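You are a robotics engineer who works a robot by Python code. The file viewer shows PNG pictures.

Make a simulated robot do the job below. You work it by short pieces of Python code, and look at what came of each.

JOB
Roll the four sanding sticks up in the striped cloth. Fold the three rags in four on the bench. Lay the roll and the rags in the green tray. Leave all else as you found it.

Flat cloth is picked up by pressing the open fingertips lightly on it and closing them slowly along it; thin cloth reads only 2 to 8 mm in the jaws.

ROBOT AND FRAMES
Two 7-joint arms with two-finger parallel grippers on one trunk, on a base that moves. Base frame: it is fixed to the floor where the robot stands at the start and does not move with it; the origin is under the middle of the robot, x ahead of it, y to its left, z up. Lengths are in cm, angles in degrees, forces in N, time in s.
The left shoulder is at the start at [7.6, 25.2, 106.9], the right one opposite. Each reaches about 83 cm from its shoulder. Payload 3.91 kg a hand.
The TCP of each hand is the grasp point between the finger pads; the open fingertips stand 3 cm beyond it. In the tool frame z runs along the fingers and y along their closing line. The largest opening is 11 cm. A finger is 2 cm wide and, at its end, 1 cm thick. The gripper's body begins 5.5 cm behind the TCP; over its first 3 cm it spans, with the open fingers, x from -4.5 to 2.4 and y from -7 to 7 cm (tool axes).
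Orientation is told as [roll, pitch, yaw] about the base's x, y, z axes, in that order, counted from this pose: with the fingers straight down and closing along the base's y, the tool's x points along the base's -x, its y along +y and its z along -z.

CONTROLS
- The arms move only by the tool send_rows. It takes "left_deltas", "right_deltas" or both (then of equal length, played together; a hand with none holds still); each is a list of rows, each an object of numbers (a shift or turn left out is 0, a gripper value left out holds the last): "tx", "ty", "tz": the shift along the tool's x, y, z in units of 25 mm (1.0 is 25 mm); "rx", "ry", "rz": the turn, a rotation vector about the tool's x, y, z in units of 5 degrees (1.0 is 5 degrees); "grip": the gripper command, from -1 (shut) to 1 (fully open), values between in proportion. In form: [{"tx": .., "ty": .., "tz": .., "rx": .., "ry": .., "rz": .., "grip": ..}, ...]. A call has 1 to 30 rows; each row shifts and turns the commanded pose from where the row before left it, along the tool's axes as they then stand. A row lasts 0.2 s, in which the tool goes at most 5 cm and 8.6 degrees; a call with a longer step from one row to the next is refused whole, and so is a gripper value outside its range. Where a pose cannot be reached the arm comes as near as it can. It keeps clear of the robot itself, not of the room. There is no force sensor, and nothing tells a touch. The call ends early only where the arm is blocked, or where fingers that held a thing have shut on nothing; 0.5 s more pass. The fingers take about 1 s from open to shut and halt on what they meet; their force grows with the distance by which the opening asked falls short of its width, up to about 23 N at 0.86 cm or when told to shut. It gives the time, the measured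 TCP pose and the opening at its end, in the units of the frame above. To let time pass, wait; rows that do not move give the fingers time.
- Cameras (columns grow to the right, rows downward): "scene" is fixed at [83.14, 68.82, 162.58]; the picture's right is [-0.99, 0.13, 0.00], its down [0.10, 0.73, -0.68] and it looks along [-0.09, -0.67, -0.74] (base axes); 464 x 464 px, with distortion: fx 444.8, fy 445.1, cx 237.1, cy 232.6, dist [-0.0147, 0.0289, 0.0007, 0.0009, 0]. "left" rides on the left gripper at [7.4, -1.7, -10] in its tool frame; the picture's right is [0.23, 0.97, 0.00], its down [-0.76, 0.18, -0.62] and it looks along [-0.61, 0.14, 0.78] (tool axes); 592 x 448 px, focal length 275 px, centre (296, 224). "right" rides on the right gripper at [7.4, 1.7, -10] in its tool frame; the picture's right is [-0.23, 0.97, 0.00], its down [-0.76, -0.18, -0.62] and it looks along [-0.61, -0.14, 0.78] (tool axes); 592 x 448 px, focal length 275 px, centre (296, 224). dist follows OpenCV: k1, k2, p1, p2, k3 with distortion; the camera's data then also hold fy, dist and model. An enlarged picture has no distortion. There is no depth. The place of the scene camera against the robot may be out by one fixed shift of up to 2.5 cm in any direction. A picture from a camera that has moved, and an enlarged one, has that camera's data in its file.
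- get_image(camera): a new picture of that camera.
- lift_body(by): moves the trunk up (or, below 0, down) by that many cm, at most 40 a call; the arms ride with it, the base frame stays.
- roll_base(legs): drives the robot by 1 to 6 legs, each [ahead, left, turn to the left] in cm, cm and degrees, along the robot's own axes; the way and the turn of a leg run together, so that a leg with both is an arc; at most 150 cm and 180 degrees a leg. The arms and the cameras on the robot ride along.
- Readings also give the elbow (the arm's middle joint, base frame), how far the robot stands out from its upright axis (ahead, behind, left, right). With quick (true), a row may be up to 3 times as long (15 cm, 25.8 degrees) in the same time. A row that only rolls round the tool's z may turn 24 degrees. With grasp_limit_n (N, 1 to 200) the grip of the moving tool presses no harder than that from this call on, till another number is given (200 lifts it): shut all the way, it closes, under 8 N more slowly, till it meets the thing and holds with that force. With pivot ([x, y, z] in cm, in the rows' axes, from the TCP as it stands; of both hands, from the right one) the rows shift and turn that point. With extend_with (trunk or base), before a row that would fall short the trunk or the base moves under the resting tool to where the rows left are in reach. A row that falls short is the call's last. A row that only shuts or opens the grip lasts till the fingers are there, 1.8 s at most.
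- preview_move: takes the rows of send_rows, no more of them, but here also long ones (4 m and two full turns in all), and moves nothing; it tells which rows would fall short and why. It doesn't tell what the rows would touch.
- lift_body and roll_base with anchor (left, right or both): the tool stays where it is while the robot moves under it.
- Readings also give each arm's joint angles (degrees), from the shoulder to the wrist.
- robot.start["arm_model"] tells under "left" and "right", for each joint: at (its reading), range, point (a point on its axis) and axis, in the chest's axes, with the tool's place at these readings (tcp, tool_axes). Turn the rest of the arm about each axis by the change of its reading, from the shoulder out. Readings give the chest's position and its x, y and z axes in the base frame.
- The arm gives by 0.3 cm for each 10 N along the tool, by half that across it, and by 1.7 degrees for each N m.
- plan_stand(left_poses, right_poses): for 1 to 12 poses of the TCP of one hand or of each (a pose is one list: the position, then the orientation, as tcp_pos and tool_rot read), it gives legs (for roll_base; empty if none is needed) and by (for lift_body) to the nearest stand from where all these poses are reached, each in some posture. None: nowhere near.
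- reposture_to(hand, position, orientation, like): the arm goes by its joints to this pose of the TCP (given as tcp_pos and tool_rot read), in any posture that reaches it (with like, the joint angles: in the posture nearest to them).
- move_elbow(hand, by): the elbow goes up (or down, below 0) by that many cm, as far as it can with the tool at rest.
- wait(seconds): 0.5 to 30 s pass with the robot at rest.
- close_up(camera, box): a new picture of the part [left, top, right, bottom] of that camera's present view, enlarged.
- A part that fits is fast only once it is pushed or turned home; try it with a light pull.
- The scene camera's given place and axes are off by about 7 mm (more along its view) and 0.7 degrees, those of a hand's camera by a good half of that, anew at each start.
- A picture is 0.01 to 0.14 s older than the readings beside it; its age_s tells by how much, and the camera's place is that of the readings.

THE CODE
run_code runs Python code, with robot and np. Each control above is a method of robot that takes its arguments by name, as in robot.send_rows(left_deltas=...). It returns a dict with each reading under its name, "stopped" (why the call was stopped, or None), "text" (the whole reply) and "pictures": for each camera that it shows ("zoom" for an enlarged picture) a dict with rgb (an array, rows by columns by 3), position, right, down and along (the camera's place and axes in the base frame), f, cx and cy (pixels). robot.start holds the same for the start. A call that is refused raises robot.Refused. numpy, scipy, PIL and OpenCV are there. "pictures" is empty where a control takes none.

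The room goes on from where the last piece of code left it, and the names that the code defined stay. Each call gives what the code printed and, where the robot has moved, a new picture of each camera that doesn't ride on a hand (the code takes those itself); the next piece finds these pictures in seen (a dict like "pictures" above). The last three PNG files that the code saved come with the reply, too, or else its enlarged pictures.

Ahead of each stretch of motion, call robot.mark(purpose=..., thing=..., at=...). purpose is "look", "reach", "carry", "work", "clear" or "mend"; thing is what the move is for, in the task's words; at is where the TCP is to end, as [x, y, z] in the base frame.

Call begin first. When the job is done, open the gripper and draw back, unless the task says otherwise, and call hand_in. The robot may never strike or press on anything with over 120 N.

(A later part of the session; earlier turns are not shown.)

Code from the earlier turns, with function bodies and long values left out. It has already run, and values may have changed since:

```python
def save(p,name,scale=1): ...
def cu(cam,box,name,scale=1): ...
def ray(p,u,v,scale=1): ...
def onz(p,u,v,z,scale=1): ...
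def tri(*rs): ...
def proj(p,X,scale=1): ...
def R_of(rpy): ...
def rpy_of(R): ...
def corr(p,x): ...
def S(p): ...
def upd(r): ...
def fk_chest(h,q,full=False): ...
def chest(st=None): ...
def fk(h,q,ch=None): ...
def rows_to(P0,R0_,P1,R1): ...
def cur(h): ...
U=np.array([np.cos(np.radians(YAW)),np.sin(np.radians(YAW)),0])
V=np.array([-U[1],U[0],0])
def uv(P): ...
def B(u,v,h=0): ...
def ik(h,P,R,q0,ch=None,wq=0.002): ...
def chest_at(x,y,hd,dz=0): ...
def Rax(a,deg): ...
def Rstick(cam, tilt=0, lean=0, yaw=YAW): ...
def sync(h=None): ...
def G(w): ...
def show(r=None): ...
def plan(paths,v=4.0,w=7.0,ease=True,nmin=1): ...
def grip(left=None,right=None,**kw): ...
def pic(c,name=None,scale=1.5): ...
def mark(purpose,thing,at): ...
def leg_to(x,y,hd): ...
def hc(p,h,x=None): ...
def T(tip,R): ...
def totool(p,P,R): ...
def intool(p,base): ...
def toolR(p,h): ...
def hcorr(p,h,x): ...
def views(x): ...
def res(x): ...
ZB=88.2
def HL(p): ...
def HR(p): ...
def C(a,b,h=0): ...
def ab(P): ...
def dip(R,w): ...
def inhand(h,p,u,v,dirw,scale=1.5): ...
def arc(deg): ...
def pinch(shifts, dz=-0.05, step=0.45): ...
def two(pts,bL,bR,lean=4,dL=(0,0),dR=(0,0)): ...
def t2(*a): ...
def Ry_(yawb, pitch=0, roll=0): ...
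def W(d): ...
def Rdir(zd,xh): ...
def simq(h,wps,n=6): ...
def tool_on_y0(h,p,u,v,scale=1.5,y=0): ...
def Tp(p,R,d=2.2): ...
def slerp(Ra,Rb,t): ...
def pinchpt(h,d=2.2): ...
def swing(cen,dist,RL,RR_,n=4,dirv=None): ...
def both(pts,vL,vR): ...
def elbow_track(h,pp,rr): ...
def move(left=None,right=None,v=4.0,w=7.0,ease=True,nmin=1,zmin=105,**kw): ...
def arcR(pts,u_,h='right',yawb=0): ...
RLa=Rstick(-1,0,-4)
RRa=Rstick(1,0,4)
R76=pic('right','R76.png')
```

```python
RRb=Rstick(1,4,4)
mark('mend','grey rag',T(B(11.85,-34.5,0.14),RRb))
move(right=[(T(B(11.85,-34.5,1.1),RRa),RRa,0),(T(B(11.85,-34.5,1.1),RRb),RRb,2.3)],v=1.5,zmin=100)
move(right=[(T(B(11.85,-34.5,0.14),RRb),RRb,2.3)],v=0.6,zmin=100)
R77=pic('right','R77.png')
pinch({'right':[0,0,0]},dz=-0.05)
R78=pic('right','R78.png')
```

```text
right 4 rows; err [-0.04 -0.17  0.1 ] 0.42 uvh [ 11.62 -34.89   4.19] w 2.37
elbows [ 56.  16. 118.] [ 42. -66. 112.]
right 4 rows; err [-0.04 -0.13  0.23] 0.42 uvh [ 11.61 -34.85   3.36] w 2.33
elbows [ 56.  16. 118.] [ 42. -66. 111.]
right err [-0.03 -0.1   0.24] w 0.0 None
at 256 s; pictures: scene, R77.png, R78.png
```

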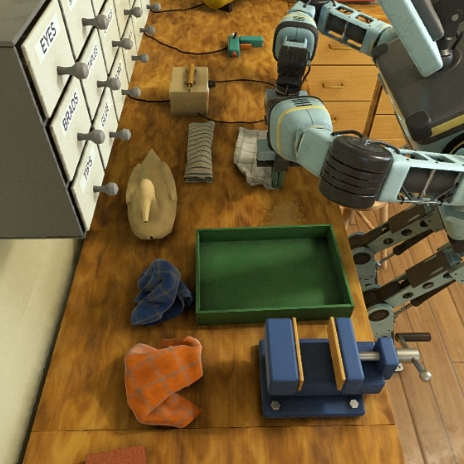

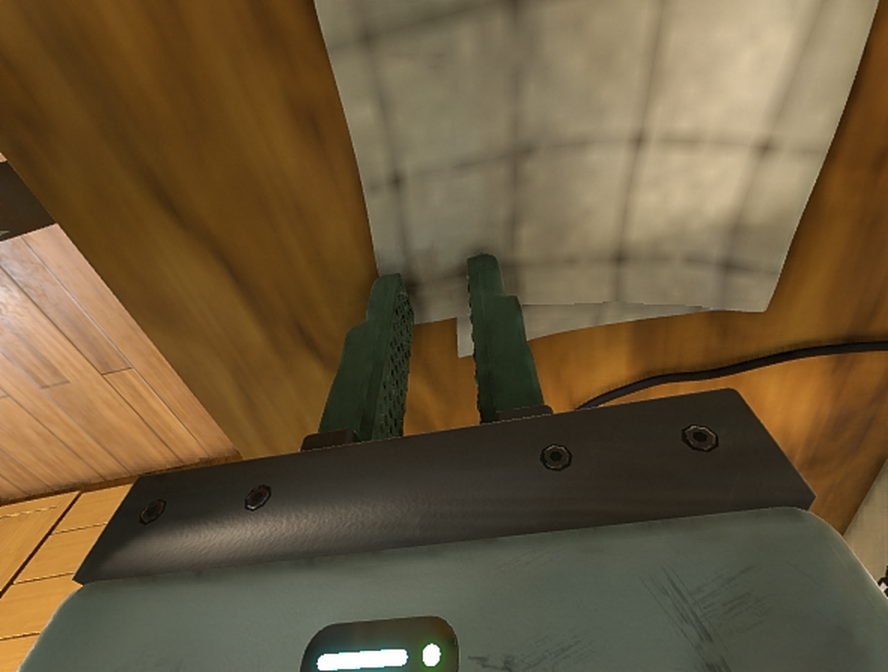

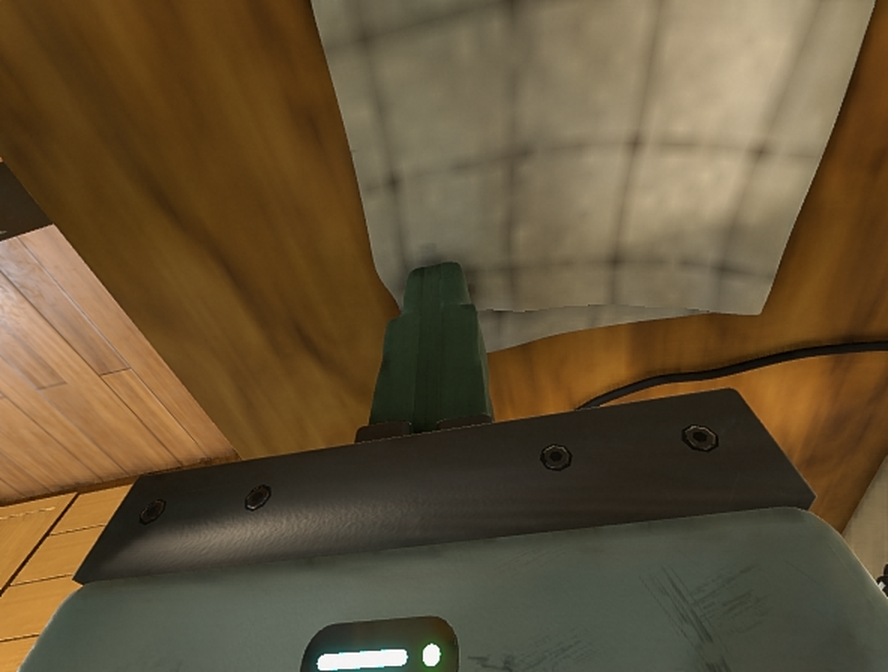

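```python
for nm,px in [('edge',(398,310)),('edge1',(375,260)),('edge2',(355,160)),('side',(490,310))]:
    print(nm,[uv(onz(HR(R78),*px,ZB+h,1.5)) for h in (0.15,0.4)])
for nm,px in [('side',(416,324)),('side2',(456,318)),('lowc',(458,356))]:
    print(nm,[uv(onz(HR(R77),*px,ZB+h,1.5)) for h in (0.15,0.4)])
for yw in (0,180):
    Rc=Ry_(yw,0,0)
    Rm=slerp(RRb,Rc,0.5)
    simq('right',[(T(B(11.3,-34,2.0),Rm),Rm),(T(B(11,-33.5,1.5),Rc),Rc),(T(B(15,-33.5,28),Rc),Rc),(T(B(29,-33.5,12),Rc),Rc)])
    print()
print({k:v['range'] for k,v in robot.start['arm_model']['right'].items() if isinstance(v,dict) and 'range' in v} if isinstance(robot.start['arm_model']['right'],dict) else '')
print(robot.start['arm_model']['right'])
```

```text
edge [array([ 10.12, -35.27,   0.15]), array([ 10.17, -35.13,   0.4 ])]
edge1 [array([  9.93, -33.1 ,   0.15]), array([  9.99, -33.  ,   0.4 ])]
edge2 [array([ 10.39, -29.79,   0.15]), array([ 10.44, -29.75,   0.4 ])]
side [array([ 13.56, -36.17,   0.15]), array([ 13.55, -36.02,   0.4 ])]
side [array([ 10.58, -36.1 ,   0.15]), array([ 10.63, -35.95,   0.4 ])]
side2 [array([ 12.17, -36.23,   0.15]), array([ 12.19, -36.08,   0.4 ])]
lowc [array([ 11.85, -38.06,   0.15]), array([ 11.87, -37.88,   0.4 ])]
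right [132.  45. -92. 125. -82.  87. -55.] 0.0 elb [  3. -65.  24.] wr [ 11. -35.  24.]
right [130.  42. -92. 124. -82.  90. -98.] 0.0 elb [  4. -64.  23.] wr [ 11. -33.  24.]
right [ 155.   31.  -81.   90.  -59.  114. -112.] 0.0 elb [  2. -58.  36.] wr [ 15. -34.  50.]
right [ 138.   25.  -91.   74.  -77.  100. -129.] 0.0 elb [  8. -55.  28.] wr [ 29. -33.  34.]

right [134.  44. -95. 126. -83.  86.  37.] 0.0 elb [  3. -64.  25.] wr [ 10. -34.  24.]
right [136.  42. -98. 124. -80.  86.  82.] 0.0 elb [  4. -63.  25.] wr [ 11. -34.  24.]
right [157.  31. -84.  90. -58. 112.  67.] 0.0 elb [  2. -58.  37.] wr [ 15. -34.  50.]
right [140.  25. -94.  74. -75.  98.  50.] 0.0 elb [  7. -55.  29.] wr [ 29. -34.  34.]

{}
{'at': [154.81, 42.55, -85.85, 113.82, -56.84, 103.2, -104.19], 'range': [[-66.0, 170.0], [-23.0, 147.0], [-147.0, 147.0], [2.0, 144.0], [-164.0, 164.0], [-115.0, 115.0], [-172.0, 172.0]], 'point': [[2.0, -18.2, 0.0], [2.0, -25.2, 0.0], [5.13, -31.95, 6.66], [13.1, -45.5, 24.11], [14.98, -37.17, 29.83], [16.57, -17.43, 36.46], [19.51, -17.43, 31.81]], 'axis': [[0.0, -1.0, 0.0], [0.9049, 0.0, -0.4257], [0.3136, -0.6762, 0.6666], [-0.9233, -0.0533, 0.3803], [0.0761, 0.9453, 0.3172], [-0.8202, 0.2403, -0.5192], [0.5347, -0.001, -0.8451]], 'slides': [False, False, False, False, False, False, False], 'tcp': [26.73, -17.45, 20.4], 'tool_axes': [[-0.845, -0.0049, -0.5347], [-0.0036, 1.0, -0.0035], [0.5347, -0.001, -0.8451]]}
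at 256 s; pictures: none, as the robot has not moved
```

```python
RRc=Ry_(0,0,0);Rm=slerp(RRb,RRc,0.5);Rm0=slerp(RRb,RRc,0.05);Rm1=slerp(RRb,RRc,0.97)
mark('mend','grey rag',T(B(10.75,-33.2,0.08),RRc))
move(right=[(T(B(11.8,-34.5,1.3),Rm0),Rm0,0),(T(B(11.3,-34,2.2),Rm),Rm,2.5),(T(B(10.75,-33.2,1.4),Rm1),Rm1,4.3),(T(B(10.75,-33.2,0.08),RRc),RRc,4.3)],v=0.9,w=8,zmin=100)
R79=pic('right','R79.png')
```

```text
right 16 rows; err [-0.04 -0.12  0.21] 0.14 uvh [ 10.72 -33.33   3.29] w 4.14
elbows [ 56.  15. 118.] [ 44. -64. 111.]
at 260 s; pictures: scene, R79.png
```

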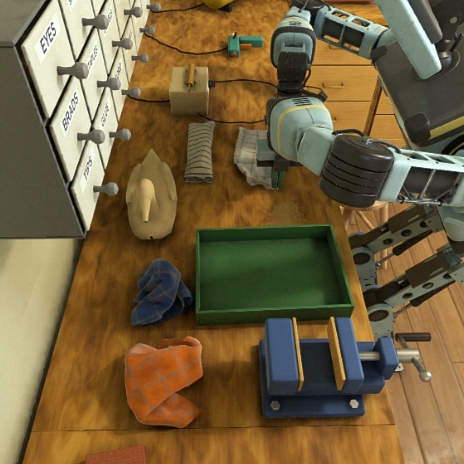

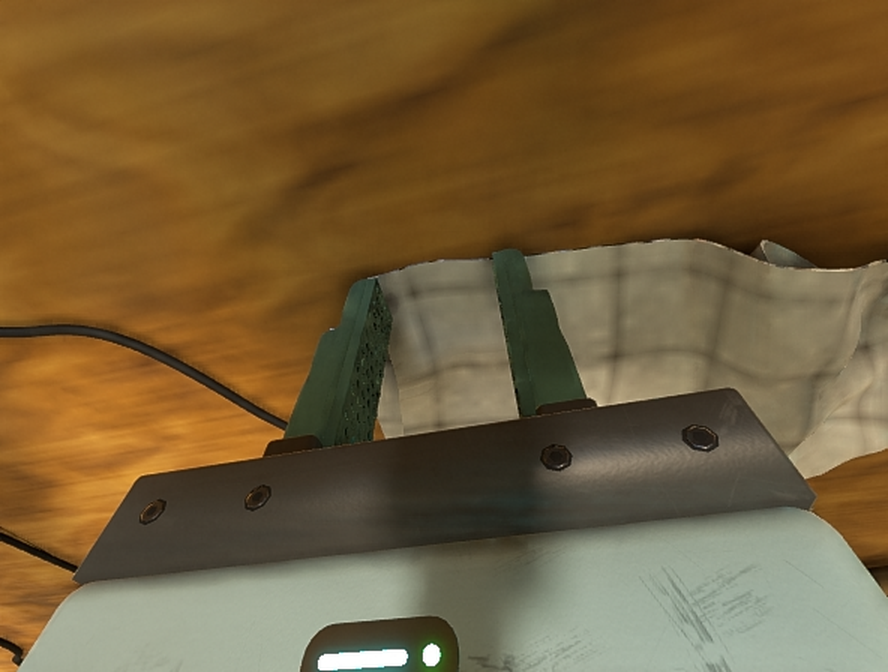

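```python
pinch({'right':0.7*V},dz=-0.03)
R80=pic('right','R80.png')
```

```text
right err [-0.07 -0.14  0.23] w 0.26 None
at 269 s; pictures: scene, R80.png
```

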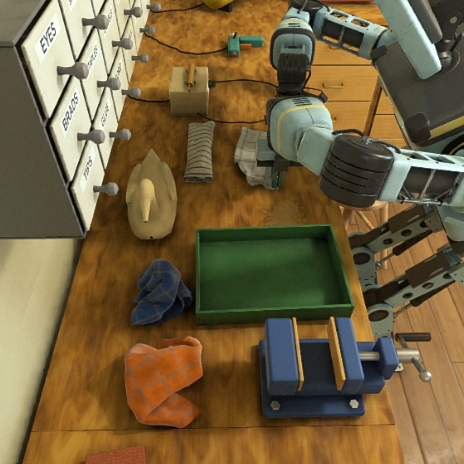

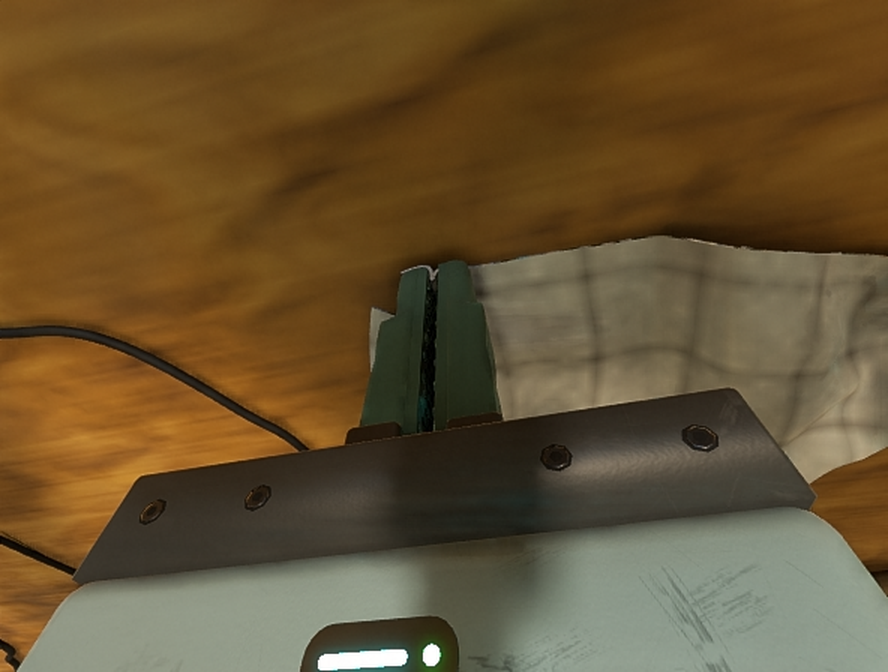

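```python
RL8=Rstick(-1,8,-4);RR8=Ry_(0,8,0)
wl=[(Tp(B(15.5,-14.3,4),RLa),RLa),(Tp(B(20,-14.9,11),RLa),RLa),(Tp(B(20,-15.2,19),RL8),RL8),(Tp(B(15.5,-15.2,27),RL8),RL8)]
wr=[(Tp(B(12.5,-32.7,4),RRc),RRc),(Tp(B(19.5,-33.4,11),RRc),RRc),(Tp(B(20,-33.7,19),RR8),RR8),(Tp(B(15.5,-33.7,27),RR8),RR8)]
if move(left=wl,right=wr,v=2.5,dry=True):
    mark('mend','grey rag',wl[-1][0])
    move(left=wl,right=wr,v=2.5,zmin=100)
    L81=pic('left','L81.png');R81=pic('right','R81.png');z=cu('scene',[200,60,340,200],'z.png',2)
```

```text
left elbow min z 119.0 end [ 50.  14. 129.] q [165.  17. -94.  88. -56.  94. -19.]
right elbow min z 111.7 end [ 42. -59. 123.] q [ 153.   34.  -79.   97.  -66.  110. -110.]
PREVIEW 15 rows: every row is in reach
left 15 rows; err [-0.    0.11  0.07] 0.4 uvh [ 15.18 -14.93  29.24] w 0.26
right 15 rows; err [ 0.07 -0.07  0.1 ] 0.37 uvh [ 15.27 -33.76  29.28] w 0.22
elbows [ 51.  14. 127.] [ 43. -59. 123.]
at 274 s; pictures: scene, L81.png, R81.png, z.png
```

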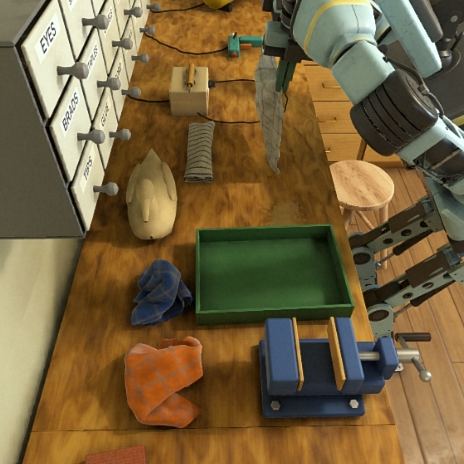

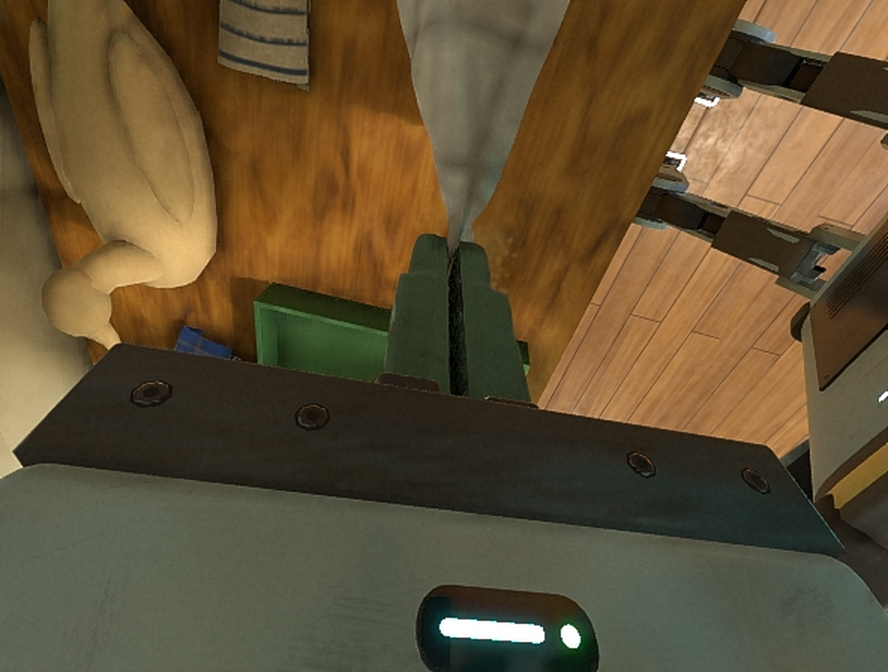

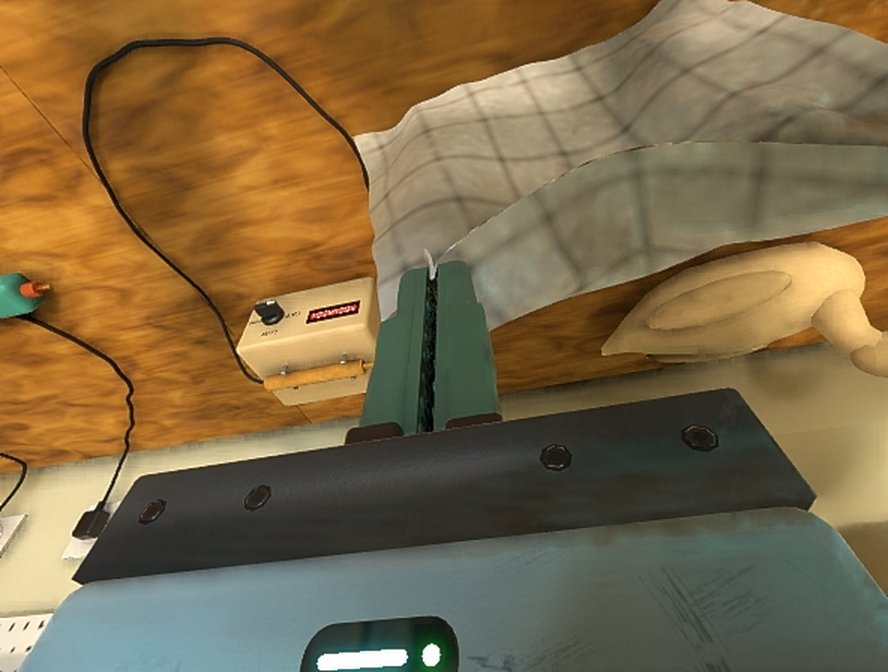

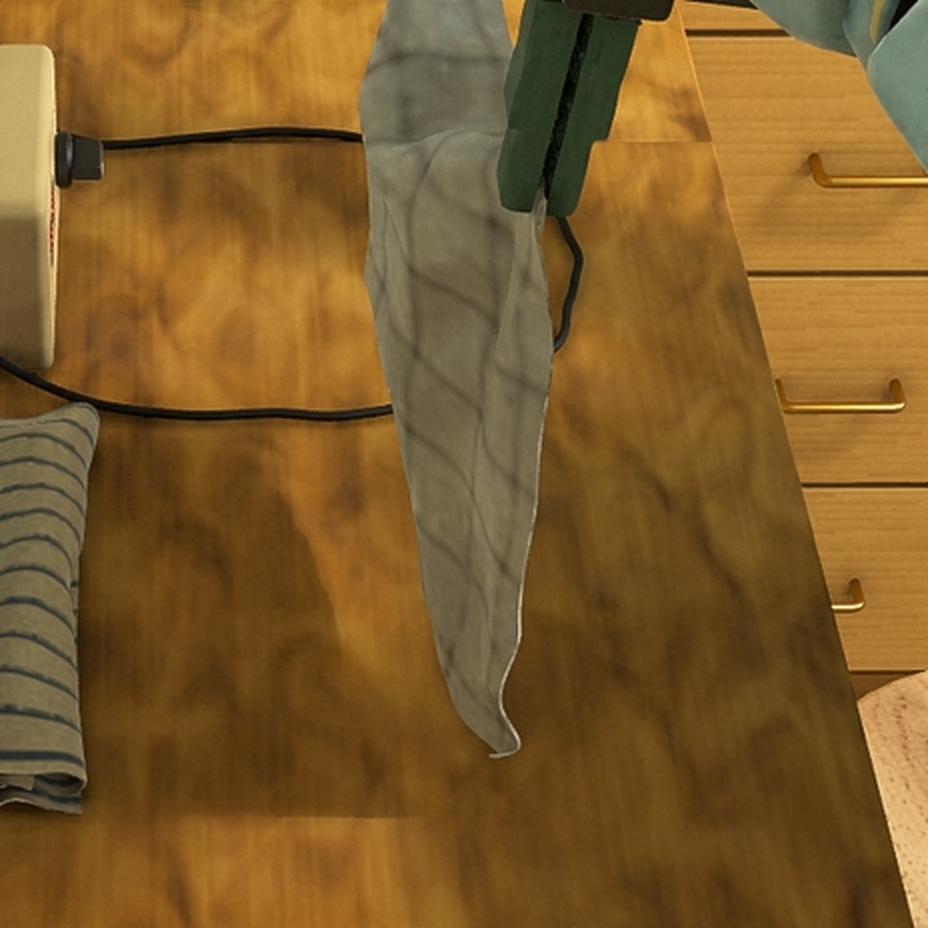

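```python
def onv(p,x,y,v_,scale):
    o,d=ray(p,x,y,scale);t=(v_-uv(o)[1])/(d@V);return uv(o+t*d)
def onu(p,x,y,u_,scale):
    o,d=ray(p,x,y,scale);t=(u_-uv(o)[0])/(d@U);return uv(o+t*d)
for v_ in(-12,-13,-14,-16): print(v_,onv(S(z),490,757,v_,2),onv(S(z),520,745,v_,2),onv(S(z),500,700,v_,2))
for u_ in (14,15.5,17,19): print(u_,onu(HR(R81),354,136,u_,1.5),onu(HR(R81),500,72,u_,1.5),onu(HR(R81),620,36,u_,1.5),onu(HR(R81),660,0,u_,1.5))
z2=cu('scene',[255,140,295,180],'z2.png',1.5)
```

```text
-12 [ 15.87 -12.     5.49] [ 14.81 -12.     6.05] [ 15.7  -12.     8.15]
-13 [ 15.72 -13.     4.65] [ 14.65 -13.     5.21] [ 15.55 -13.     7.33]
-14 [ 15.58 -14.     3.8 ] [ 14.5  -14.     4.37] [ 15.41 -14.     6.52]
-16 [ 15.29 -16.     2.1 ] [ 14.19 -16.     2.69] [ 15.12 -16.     4.88]
14 [ 14.   -38.23  13.14] [ 14.   -29.22   8.57] [ 14.   -21.84   7.93] [ 14.   -17.43   2.19]
15.5 [ 15.5  -39.51   8.31] [ 15.5  -28.75   2.85] [ 15.5  -19.94   2.08] [ 15.5  -14.68  -4.76]
17 [ 17.   -40.79   3.47] [ 17.   -28.29  -2.87] [ 17.   -18.05  -3.76] [ 17.   -11.93 -11.71]
19 [ 19.   -42.49  -2.97] [ 19.   -27.67 -10.49] [ 19.   -15.52 -11.55] [ 19.    -8.27 -20.98]
at 276 s; pictures: z2.png
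```

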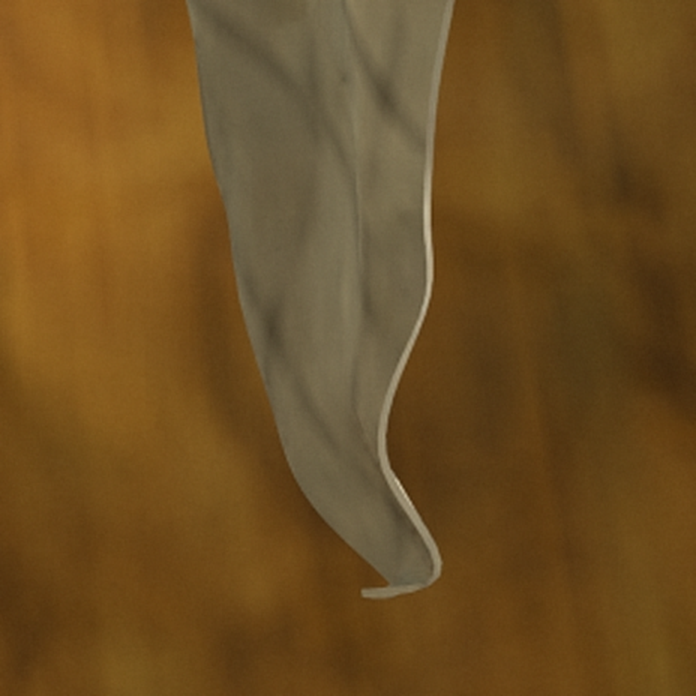

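```python
RL9=Rstick(-1,4,-4);RR9=Ry_(0,2,0)
def two(pts,vL,vR):
    l=[];r=[]
    for (uL,hL),(uR,hR),RL,RR_ in pts:
        l.append((Tp(B(uL,vL,hL),RL),RL));r.append((Tp(B(uR,vR,hR),RR_),RR_))
    return dict(left=l,right=r)
pts=[((14,25.5),(13,25.5),RL8,RR8),((15,23),(14,23),RL8,RR8),((19.5,18.5),(18.5,18.5),RL8,RR8),((25,14.2),(24,14.5),RL8,RR9),((29.5,12.2),(28.5,12.6),RL9,RR9)]
a=two(pts,-13.7,-32.1)
if move(**a,v=2.2,dry=True):
    mark('work','grey rag',a['left'][-1][0])
    move(**a,v=2.2,zmin=100)
    L82=pic('left','L82.png');R82=pic('right','R82.png');z=cu('scene',[200,90,320,210],'z.png',2)
```

```text
left elbow min z 118.0 end [ 57.  10. 118.] q [141.  13. -97.  69. -72.  89. -35.]
right elbow min z 115.6 end [ 48. -55. 116.] q [ 137.   25.  -89.   77.  -80.  100. -126.]
PREVIEW 14 rows: every row is in reach
left 14 rows; err [-0.11  0.12  0.05] 0.17 uvh [ 29.23 -13.44  14.44] w 0.26
right 14 rows; err [ 0.   -0.12  0.03] 0.18 uvh [ 28.44 -32.21  14.83] w 0.22
elbows [ 56.  10. 118.] [ 48. -55. 116.]
at 279 s; pictures: scene, L82.png, R82.png, z.png
```

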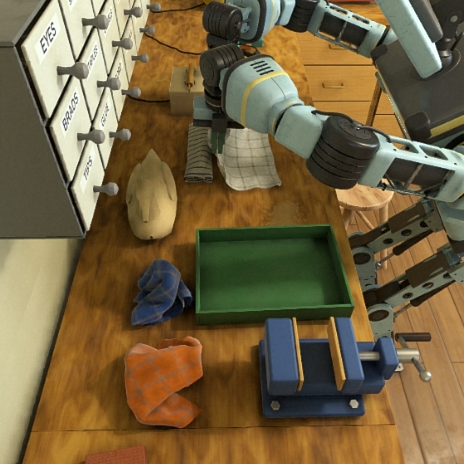

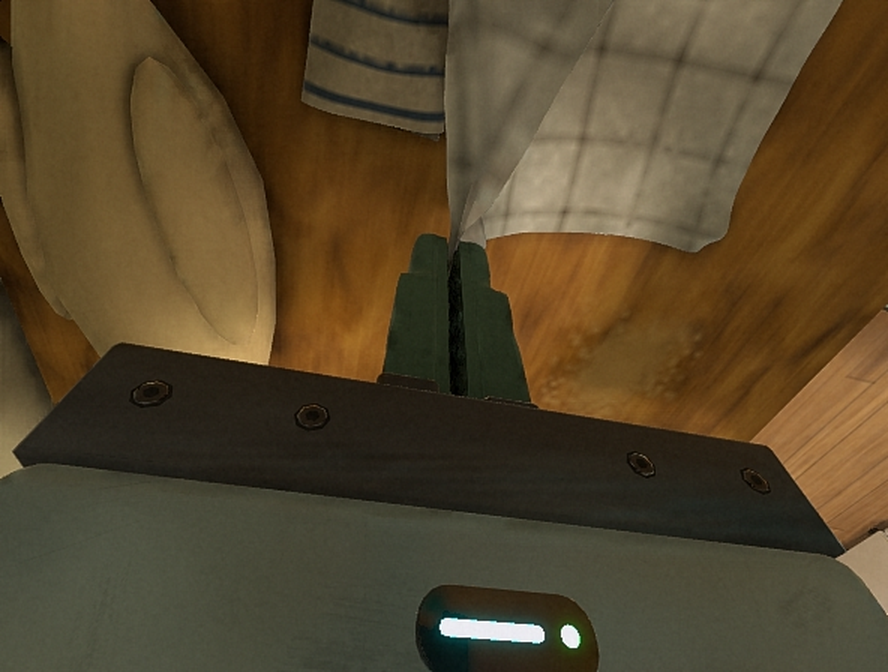

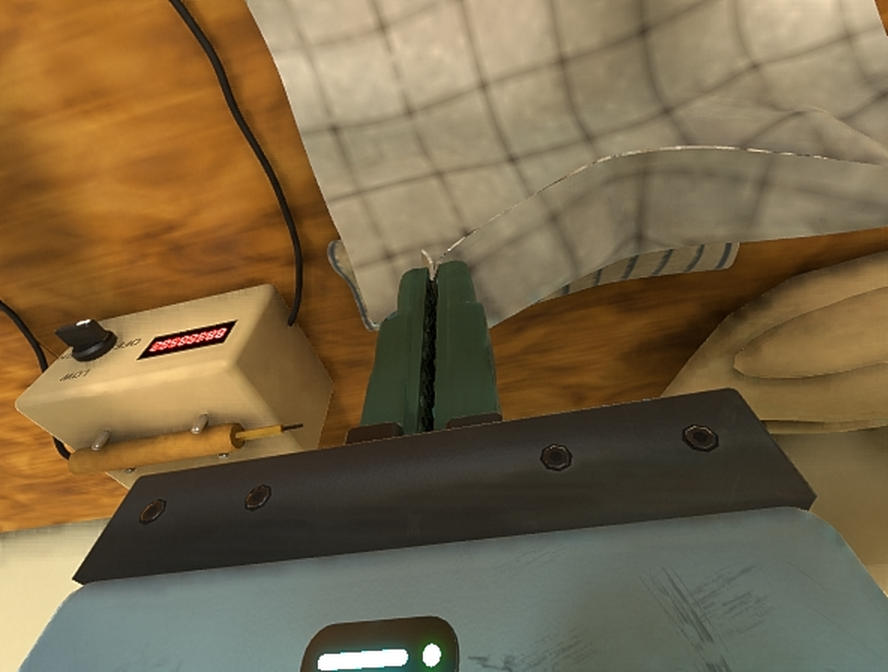

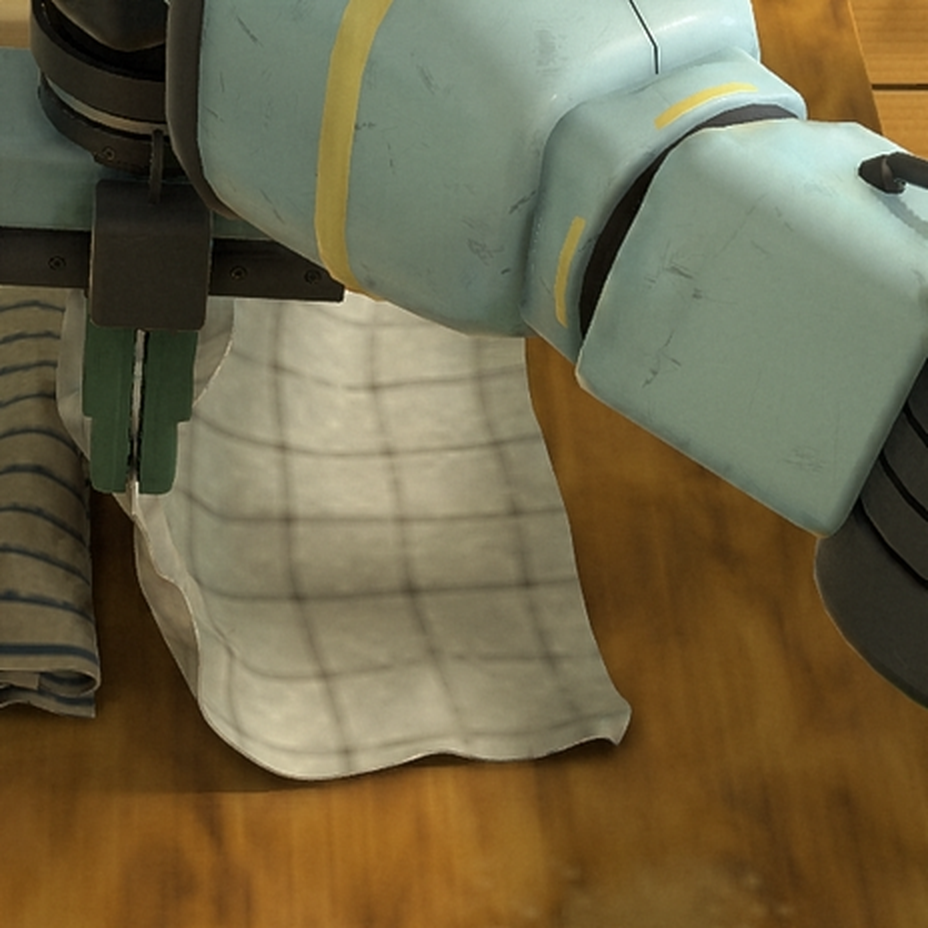

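```python
print(t2(ray(S(z),620,745,2),ray(HL(L82),695,252,1.5)),t2(ray(S(z),631,712,2),ray(HL(L82),727,235,1.5)))
for px in [(578,580),(560,500),(525,380),(525,340),(480,757),(330,778),(240,755)]: print(px,uv(onz(S(z),*px,ZB+0.3,2)))
for px in [(840,0),(770,110)]: print(px,uv(onz(HL(L82),*px,ZB+0.3,1.5)))
for px in [(247,0),(285,90),(310,170),(335,235),(868,0),(886,35)]: print(px,uv(onz(HR(R82),*px,ZB+0.3,1.5)))
```

```text
(array([ 13.97, -13.22,   0.32]), [0.19, 0.19]) (array([ 13.29, -14.66,   0.65]), [0.06, 0.06])
(578, 580) [ 14.46 -21.87   0.3 ]
(560, 500) [ 14.72 -26.29   0.3 ]
(525, 380) [ 15.44 -33.36   0.3 ]
(525, 340) [ 15.26 -35.84   0.3 ]
(480, 757) [ 18.41 -12.88   0.3 ]
(330, 778) [ 23.33 -11.94   0.3 ]
(240, 755) [ 26.22 -13.09   0.3 ]
(840, 0) [ 14.61 -25.44   0.3 ]
(770, 110) [ 14.78 -20.94   0.3 ]
(247, 0) [ 18.73 -38.9    0.3 ]
(285, 90) [ 22.39 -38.9    0.3 ]
(310, 170) [ 26.37 -39.4    0.3 ]
(335, 235) [ 30.47 -39.61   0.3 ]
(868, 0) [ 25.26 -11.35   0.3 ]
(886, 35) [26.92 -9.98  0.3 ]
at 279 s; pictures: none, as the robot has not moved
```

```python
RL10=Rstick(-1,-6,-4);RR10=Ry_(0,-3,0)
wl=[(Tp(B(*p),R),R) for p,R in [((26.2,-14.1,11.6),RL9),((22.2,-14.6,8.3),RLa),((18.8,-14.9,4.7),RL10),((16.6,-15.0,2.2),RL10)]]
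wr=[(Tp(B(*p),R),R) for p,R in [((26.2,-32.6,12.2),RR9),((22.5,-33.2,8.8),RRc),((19.2,-33.5,5.0),RRc),((16.9,-33.6,2.2),RRc)]]
mark('work','grey rag',wl[-1][0])
move(left=wl,right=wr,v=1.8,zmin=100)
L83=pic('left','L83.png');R83=pic('right','R83.png');z=cu('scene',[200,90,320,210],'z.png',2)
```

```text
left 12 rows; err [-0.11  0.08  0.1 ] 0.29 uvh [ 16.71 -14.78   4.48] w 0.26
right 12 rows; err [-0.01 -0.03  0.05] 0.33 uvh [ 16.9  -33.63   4.45] w 0.22
elbows [ 57.  15. 114.] [ 45. -62. 111.]
at 282 s; pictures: scene, L83.png, R83.png, z.png
```

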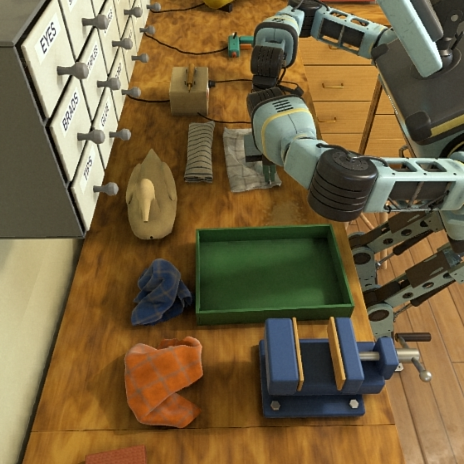

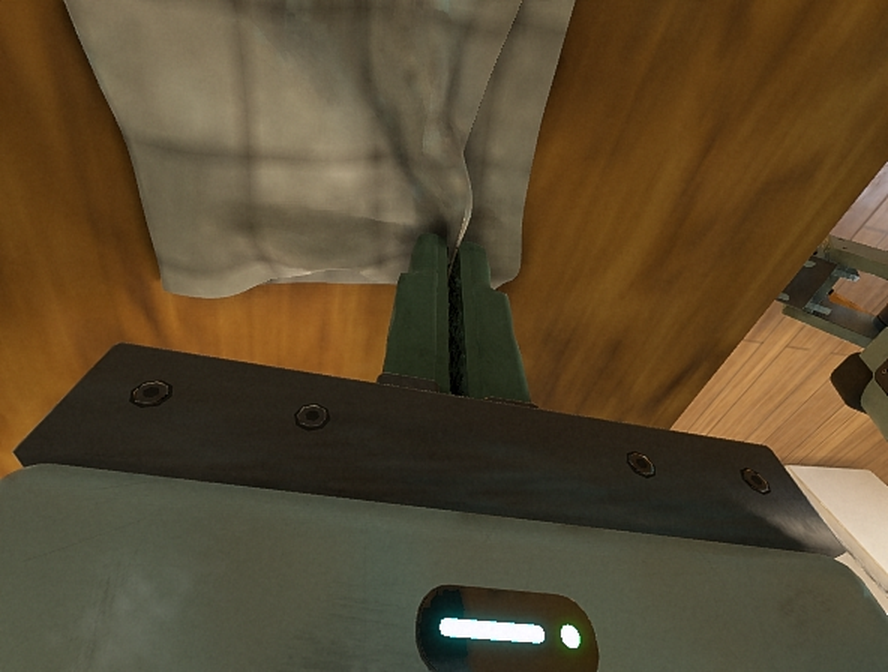

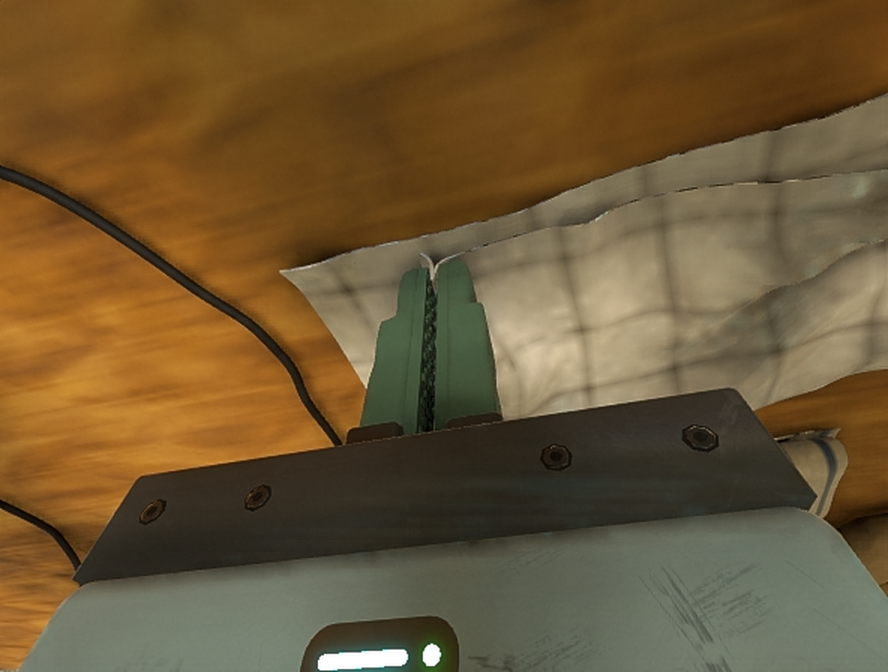

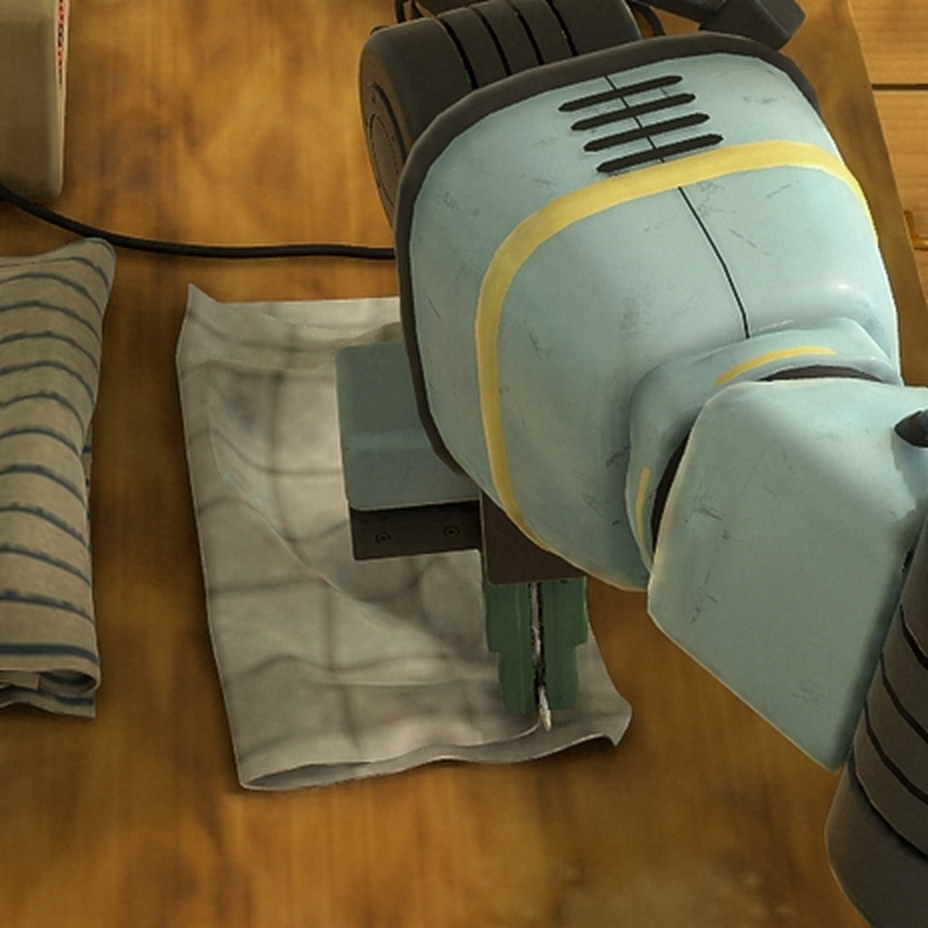

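```python
print('foldL',t2(ray(S(z),243,785,2),ray(HL(L83),163,290,1.5)))
for px in [(190,285),(177,350),(200,530),(215,302),(395,298)]: print(px,uv(onz(S(z),*px,ZB+0.5,2)))
for px in [(280,271),(430,235),(560,192),(700,148),(886,95),(365,385)]: print('low',px,uv(onz(HR(R83),*px,ZB+0.2,1.5)))
for px in [(470,248),(590,222),(700,187),(886,170)]: print('top',px,uv(onz(HR(R83),*px,ZB+1.2,1.5)))
for px in [(521,275),(530,190),(575,0)]: print('lowL',px,uv(onz(HL(L83),*px,ZB+0.3,1.5)))
for px in [(471,200),(465,150),(520,0)]: print('topL',px,uv(onz(HL(L83),*px,ZB+2,1.5)))
print(uv(pinchpt('left')),uv(pinchpt('right')))
```

```text
foldL (array([ 26.14, -11.57,   0.37]), [0.02, 0.02])
(190, 285) [ 27.65 -39.2    0.5 ]
(177, 350) [ 28.16 -35.08   0.5 ]
(200, 530) [ 27.41 -24.52   0.5 ]
(215, 302) [ 26.72 -38.09   0.5 ]
(395, 298) [ 19.98 -38.28   0.5 ]
low (280, 271) [ 15.42 -39.73   0.2 ]
low (430, 235) [ 15.31 -33.63   0.2 ]
low (560, 192) [ 14.81 -28.88   0.2 ]
low (700, 148) [ 14.42 -24.4    0.2 ]
low (886, 95) [ 14.12 -19.2    0.2 ]
low (365, 385) [ 22.09 -38.65   0.2 ]
top (470, 248) [ 15.67 -32.25   1.2 ]
top (590, 222) [ 15.66 -28.16   1.2 ]
top (700, 187) [ 15.28 -24.74   1.2 ]
top (886, 170) [ 16.04 -19.24   1.2 ]
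lowL (521, 275) [ 12.97 -14.4    0.3 ]
lowL (530, 190) [ 13.8  -17.66   0.3 ]
lowL (575, 0) [ 14.39 -22.89   0.3 ]
topL (471, 200) [ 16.23 -17.38   2.  ]
topL (465, 150) [ 16.79 -18.74   2.  ]
topL (520, 0) [ 16.35 -22.32   2.  ]
[ 16.6 -15.    2.2] [ 16.9 -33.6   2.2]
at 282 s; pictures: none, as the robot has not moved
```

```python
RL11=Rstick(-1,6,-4)
mark('work','grey rag',T(B(15.7,-15.4,0.7),RL11))
move(left=[(T(B(15.9,-15.3,0.9),RLa),RLa),(T(B(15.7,-15.4,0.6),RL11),RL11)],right=[(T(B(16.4,-33.9,0.8),RRc),RRc),(T(B(16.3,-34.0,0.3),RRc),RRc)],v=0.8,zmin=100)
mark('clear','grey rag',T(B(14.2,-15.4,0.7),RL11))
wl=[(T(B(15.7-0.5*w_,-15.4,0.7),RL11),RL11,w_) for w_ in(1.4,2.4,3.4,4.4)]
wr=[(T(B(16.3,-34.0-0.5*w_,0.28),RRc),RRc,w_) for w_ in(1.4,2.4,3.4,4.4)]
move(left=wl,right=wr,v=0.3,ease=False,zmin=100)
L84=pic('left','L84.png');R84=pic('right','R84.png');z=cu('scene',[200,90,320,210],'z.png',2)
```

```text
left 5 rows; err [-0.1   0.12  0.14] 0.54 uvh [ 15.27 -15.08   3.72] w 0.26
right 5 rows; err [-0.05 -0.09  0.12] 0.24 uvh [ 16.26 -34.1    3.42] w 0.22
elbows [ 57.  15. 116.] [ 44. -63. 110.]
left 8 rows; err [-0.08  0.08  0.12] 0.39 uvh [ 13.1  -15.13   3.8 ] w 4.4
right 8 rows; err [-0.08 -0.08  0.14] 0.1 uvh [ 16.23 -36.29   3.42] w 4.4
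elbows [ 57.  15. 116.] [ 43. -64. 110.]
at 285 s; pictures: scene, L84.png, R84.png, z.png
```

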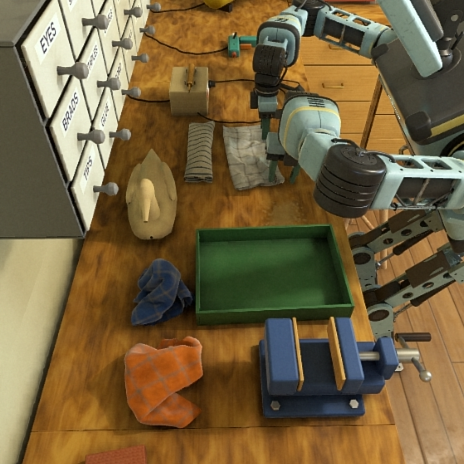

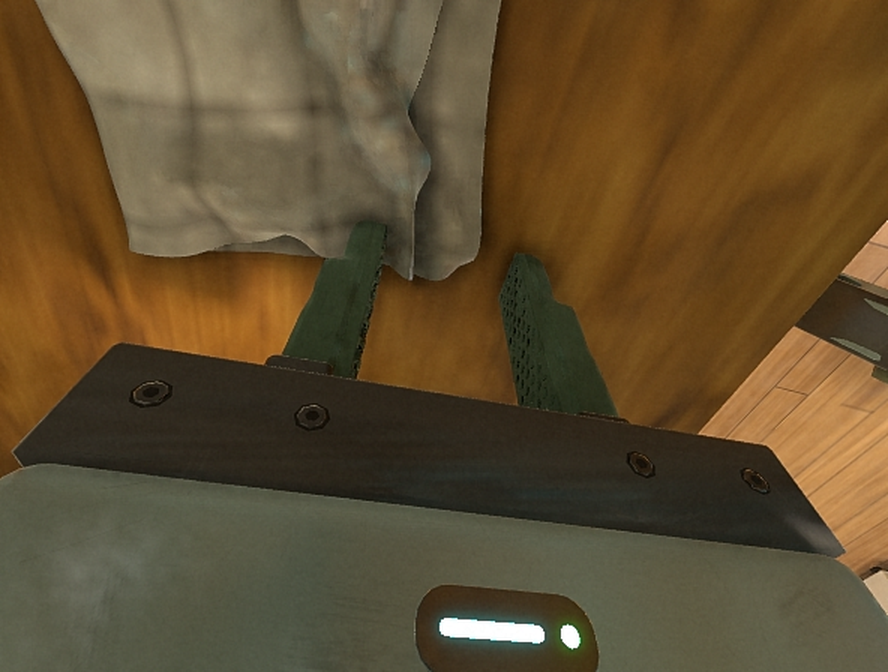

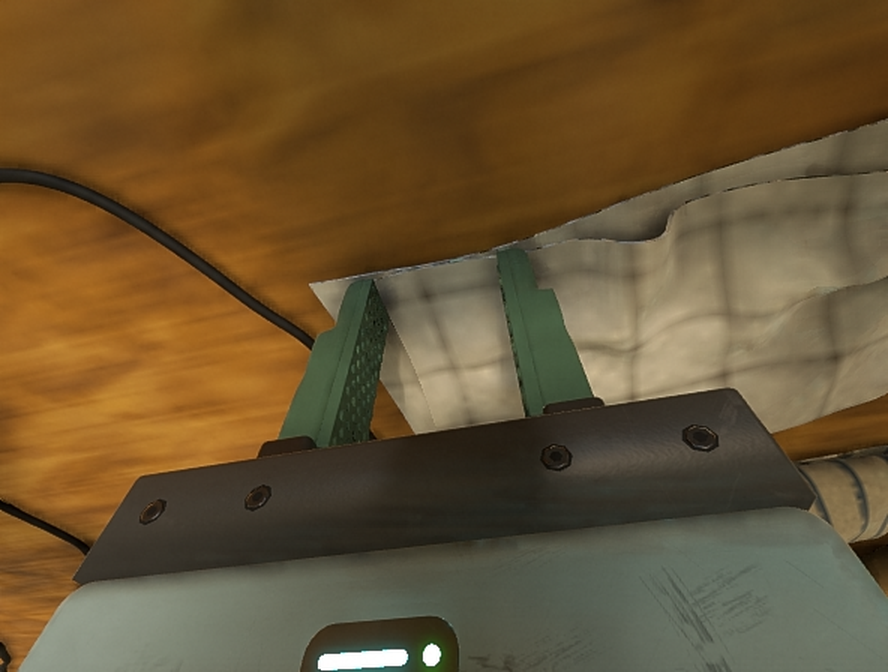

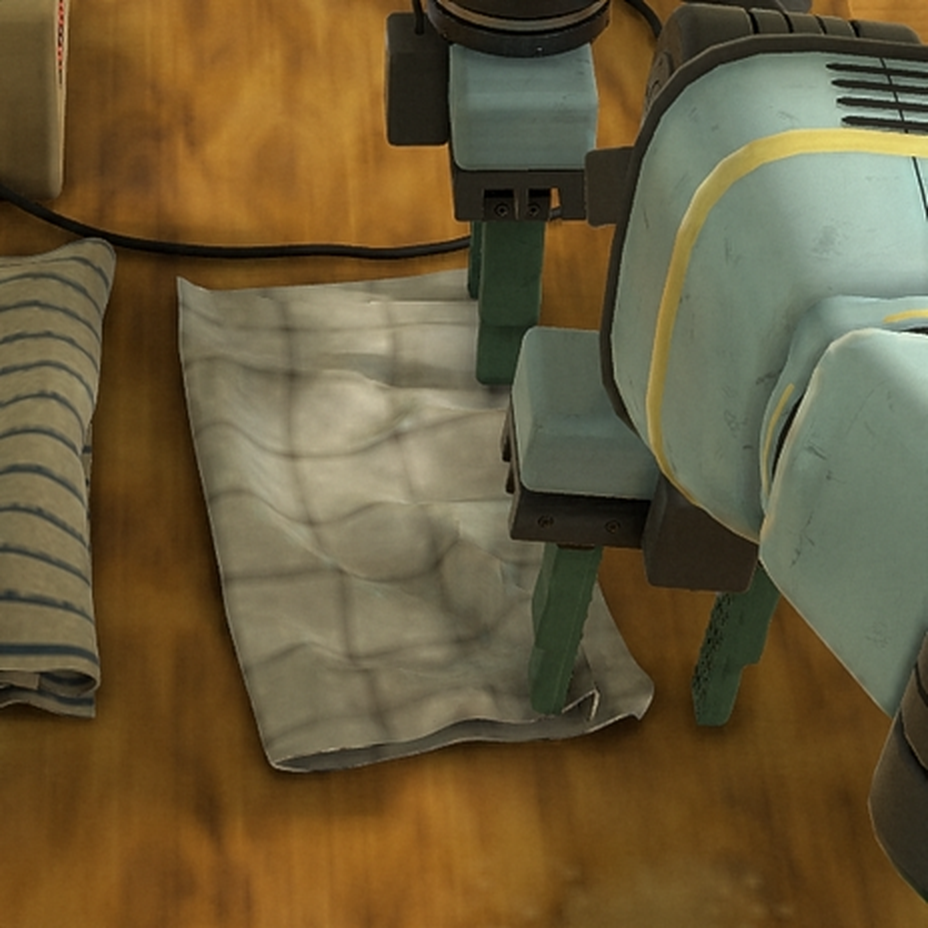

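```python
FL=t2(ray(S(z),275,768,2),ray(HL(L84),131,252,1.5));print('farL',FL)
print('topL',t2(ray(S(z),593,722,2),ray(HL(L84),412,280,1.5)),'lowL',t2(ray(S(z),640,718,2),ray(HL(L84),432,281,1.5)),t2(ray(S(z),653,692,2),ray(HL(L84),478,258,1.5)))
for px in [(178,277),(182,360),(205,490),(222,590),(245,690),(210,292),(465,270),(330,762),(470,742)]: print(px,uv(onz(S(z),*px,ZB+0.5,2)))
for px in [(309,284),(500,248),(660,188),(760,153),(886,120)]: print('low',px,uv(onz(HR(R84),*px,ZB+0.2,1.5)))
for px in [(570,240),(660,237),(680,205),(760,183),(886,172),(435,428),(390,320)]: print('top',px,uv(onz(HR(R84),*px,ZB+0.6,1.5)))
for px in [(430,165),(410,108),(442,0)]: print('topL',px,uv(onz(HL(L84),*px,ZB+0.7,1.5)))
for px in [(37,0),(95,115)]: print('far',px,uv(onz(HL(L84),*px,ZB+0.5,1.5)))
```

```text
farL (array([ 25.14, -12.29,   0.47]), [0.04, 0.04])
topL (array([ 14.55, -14.19,   0.6 ]), [0.08, 0.08]) lowL (array([ 13.41, -14.32,   0.66]), [0.33, 0.33]) (array([ 12.43, -15.67,   0.59]), [0.08, 0.08])
(178, 277) [ 28.1  -39.73   0.5 ]
(182, 360) [ 27.98 -34.46   0.5 ]
(205, 490) [ 27.22 -26.76   0.5 ]
(222, 590) [ 26.7  -21.25   0.5 ]
(245, 690) [ 26.01 -16.07   0.5 ]
(210, 292) [ 26.9  -38.74   0.5 ]
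(465, 270) [ 17.24 -40.07   0.5 ]
(330, 762) [ 23.32 -12.49   0.5 ]
(470, 742) [ 18.72 -13.39   0.5 ]
low (309, 284) [ 15.05 -40.99   0.2 ]
low (500, 248) [ 15.23 -33.88   0.2 ]
low (660, 188) [ 14.34 -28.64   0.2 ]
low (760, 153) [ 13.94 -25.81   0.2 ]
low (886, 120) [ 13.8  -22.51   0.2 ]
top (570, 240) [ 15.27 -31.58   0.6 ]
top (660, 237) [ 15.85 -28.68   0.6 ]
top (680, 205) [ 14.86 -28.16   0.6 ]
top (760, 183) [ 14.7  -25.87   0.6 ]
top (886, 172) [ 15.22 -22.29   0.6 ]
top (435, 428) [ 23.64 -38.34   0.6 ]
top (390, 320) [ 17.04 -38.45   0.6 ]
topL (430, 165) [ 14.66 -18.28   0.7 ]
topL (410, 108) [ 15.57 -19.67   0.7 ]
topL (442, 0) [ 15.22 -22.28   0.7 ]
far (37, 0) [ 26.37 -19.73   0.5 ]
far (95, 115) [ 25.41 -17.03   0.5 ]
at 285 s; pictures: none, as the robot has not moved
```

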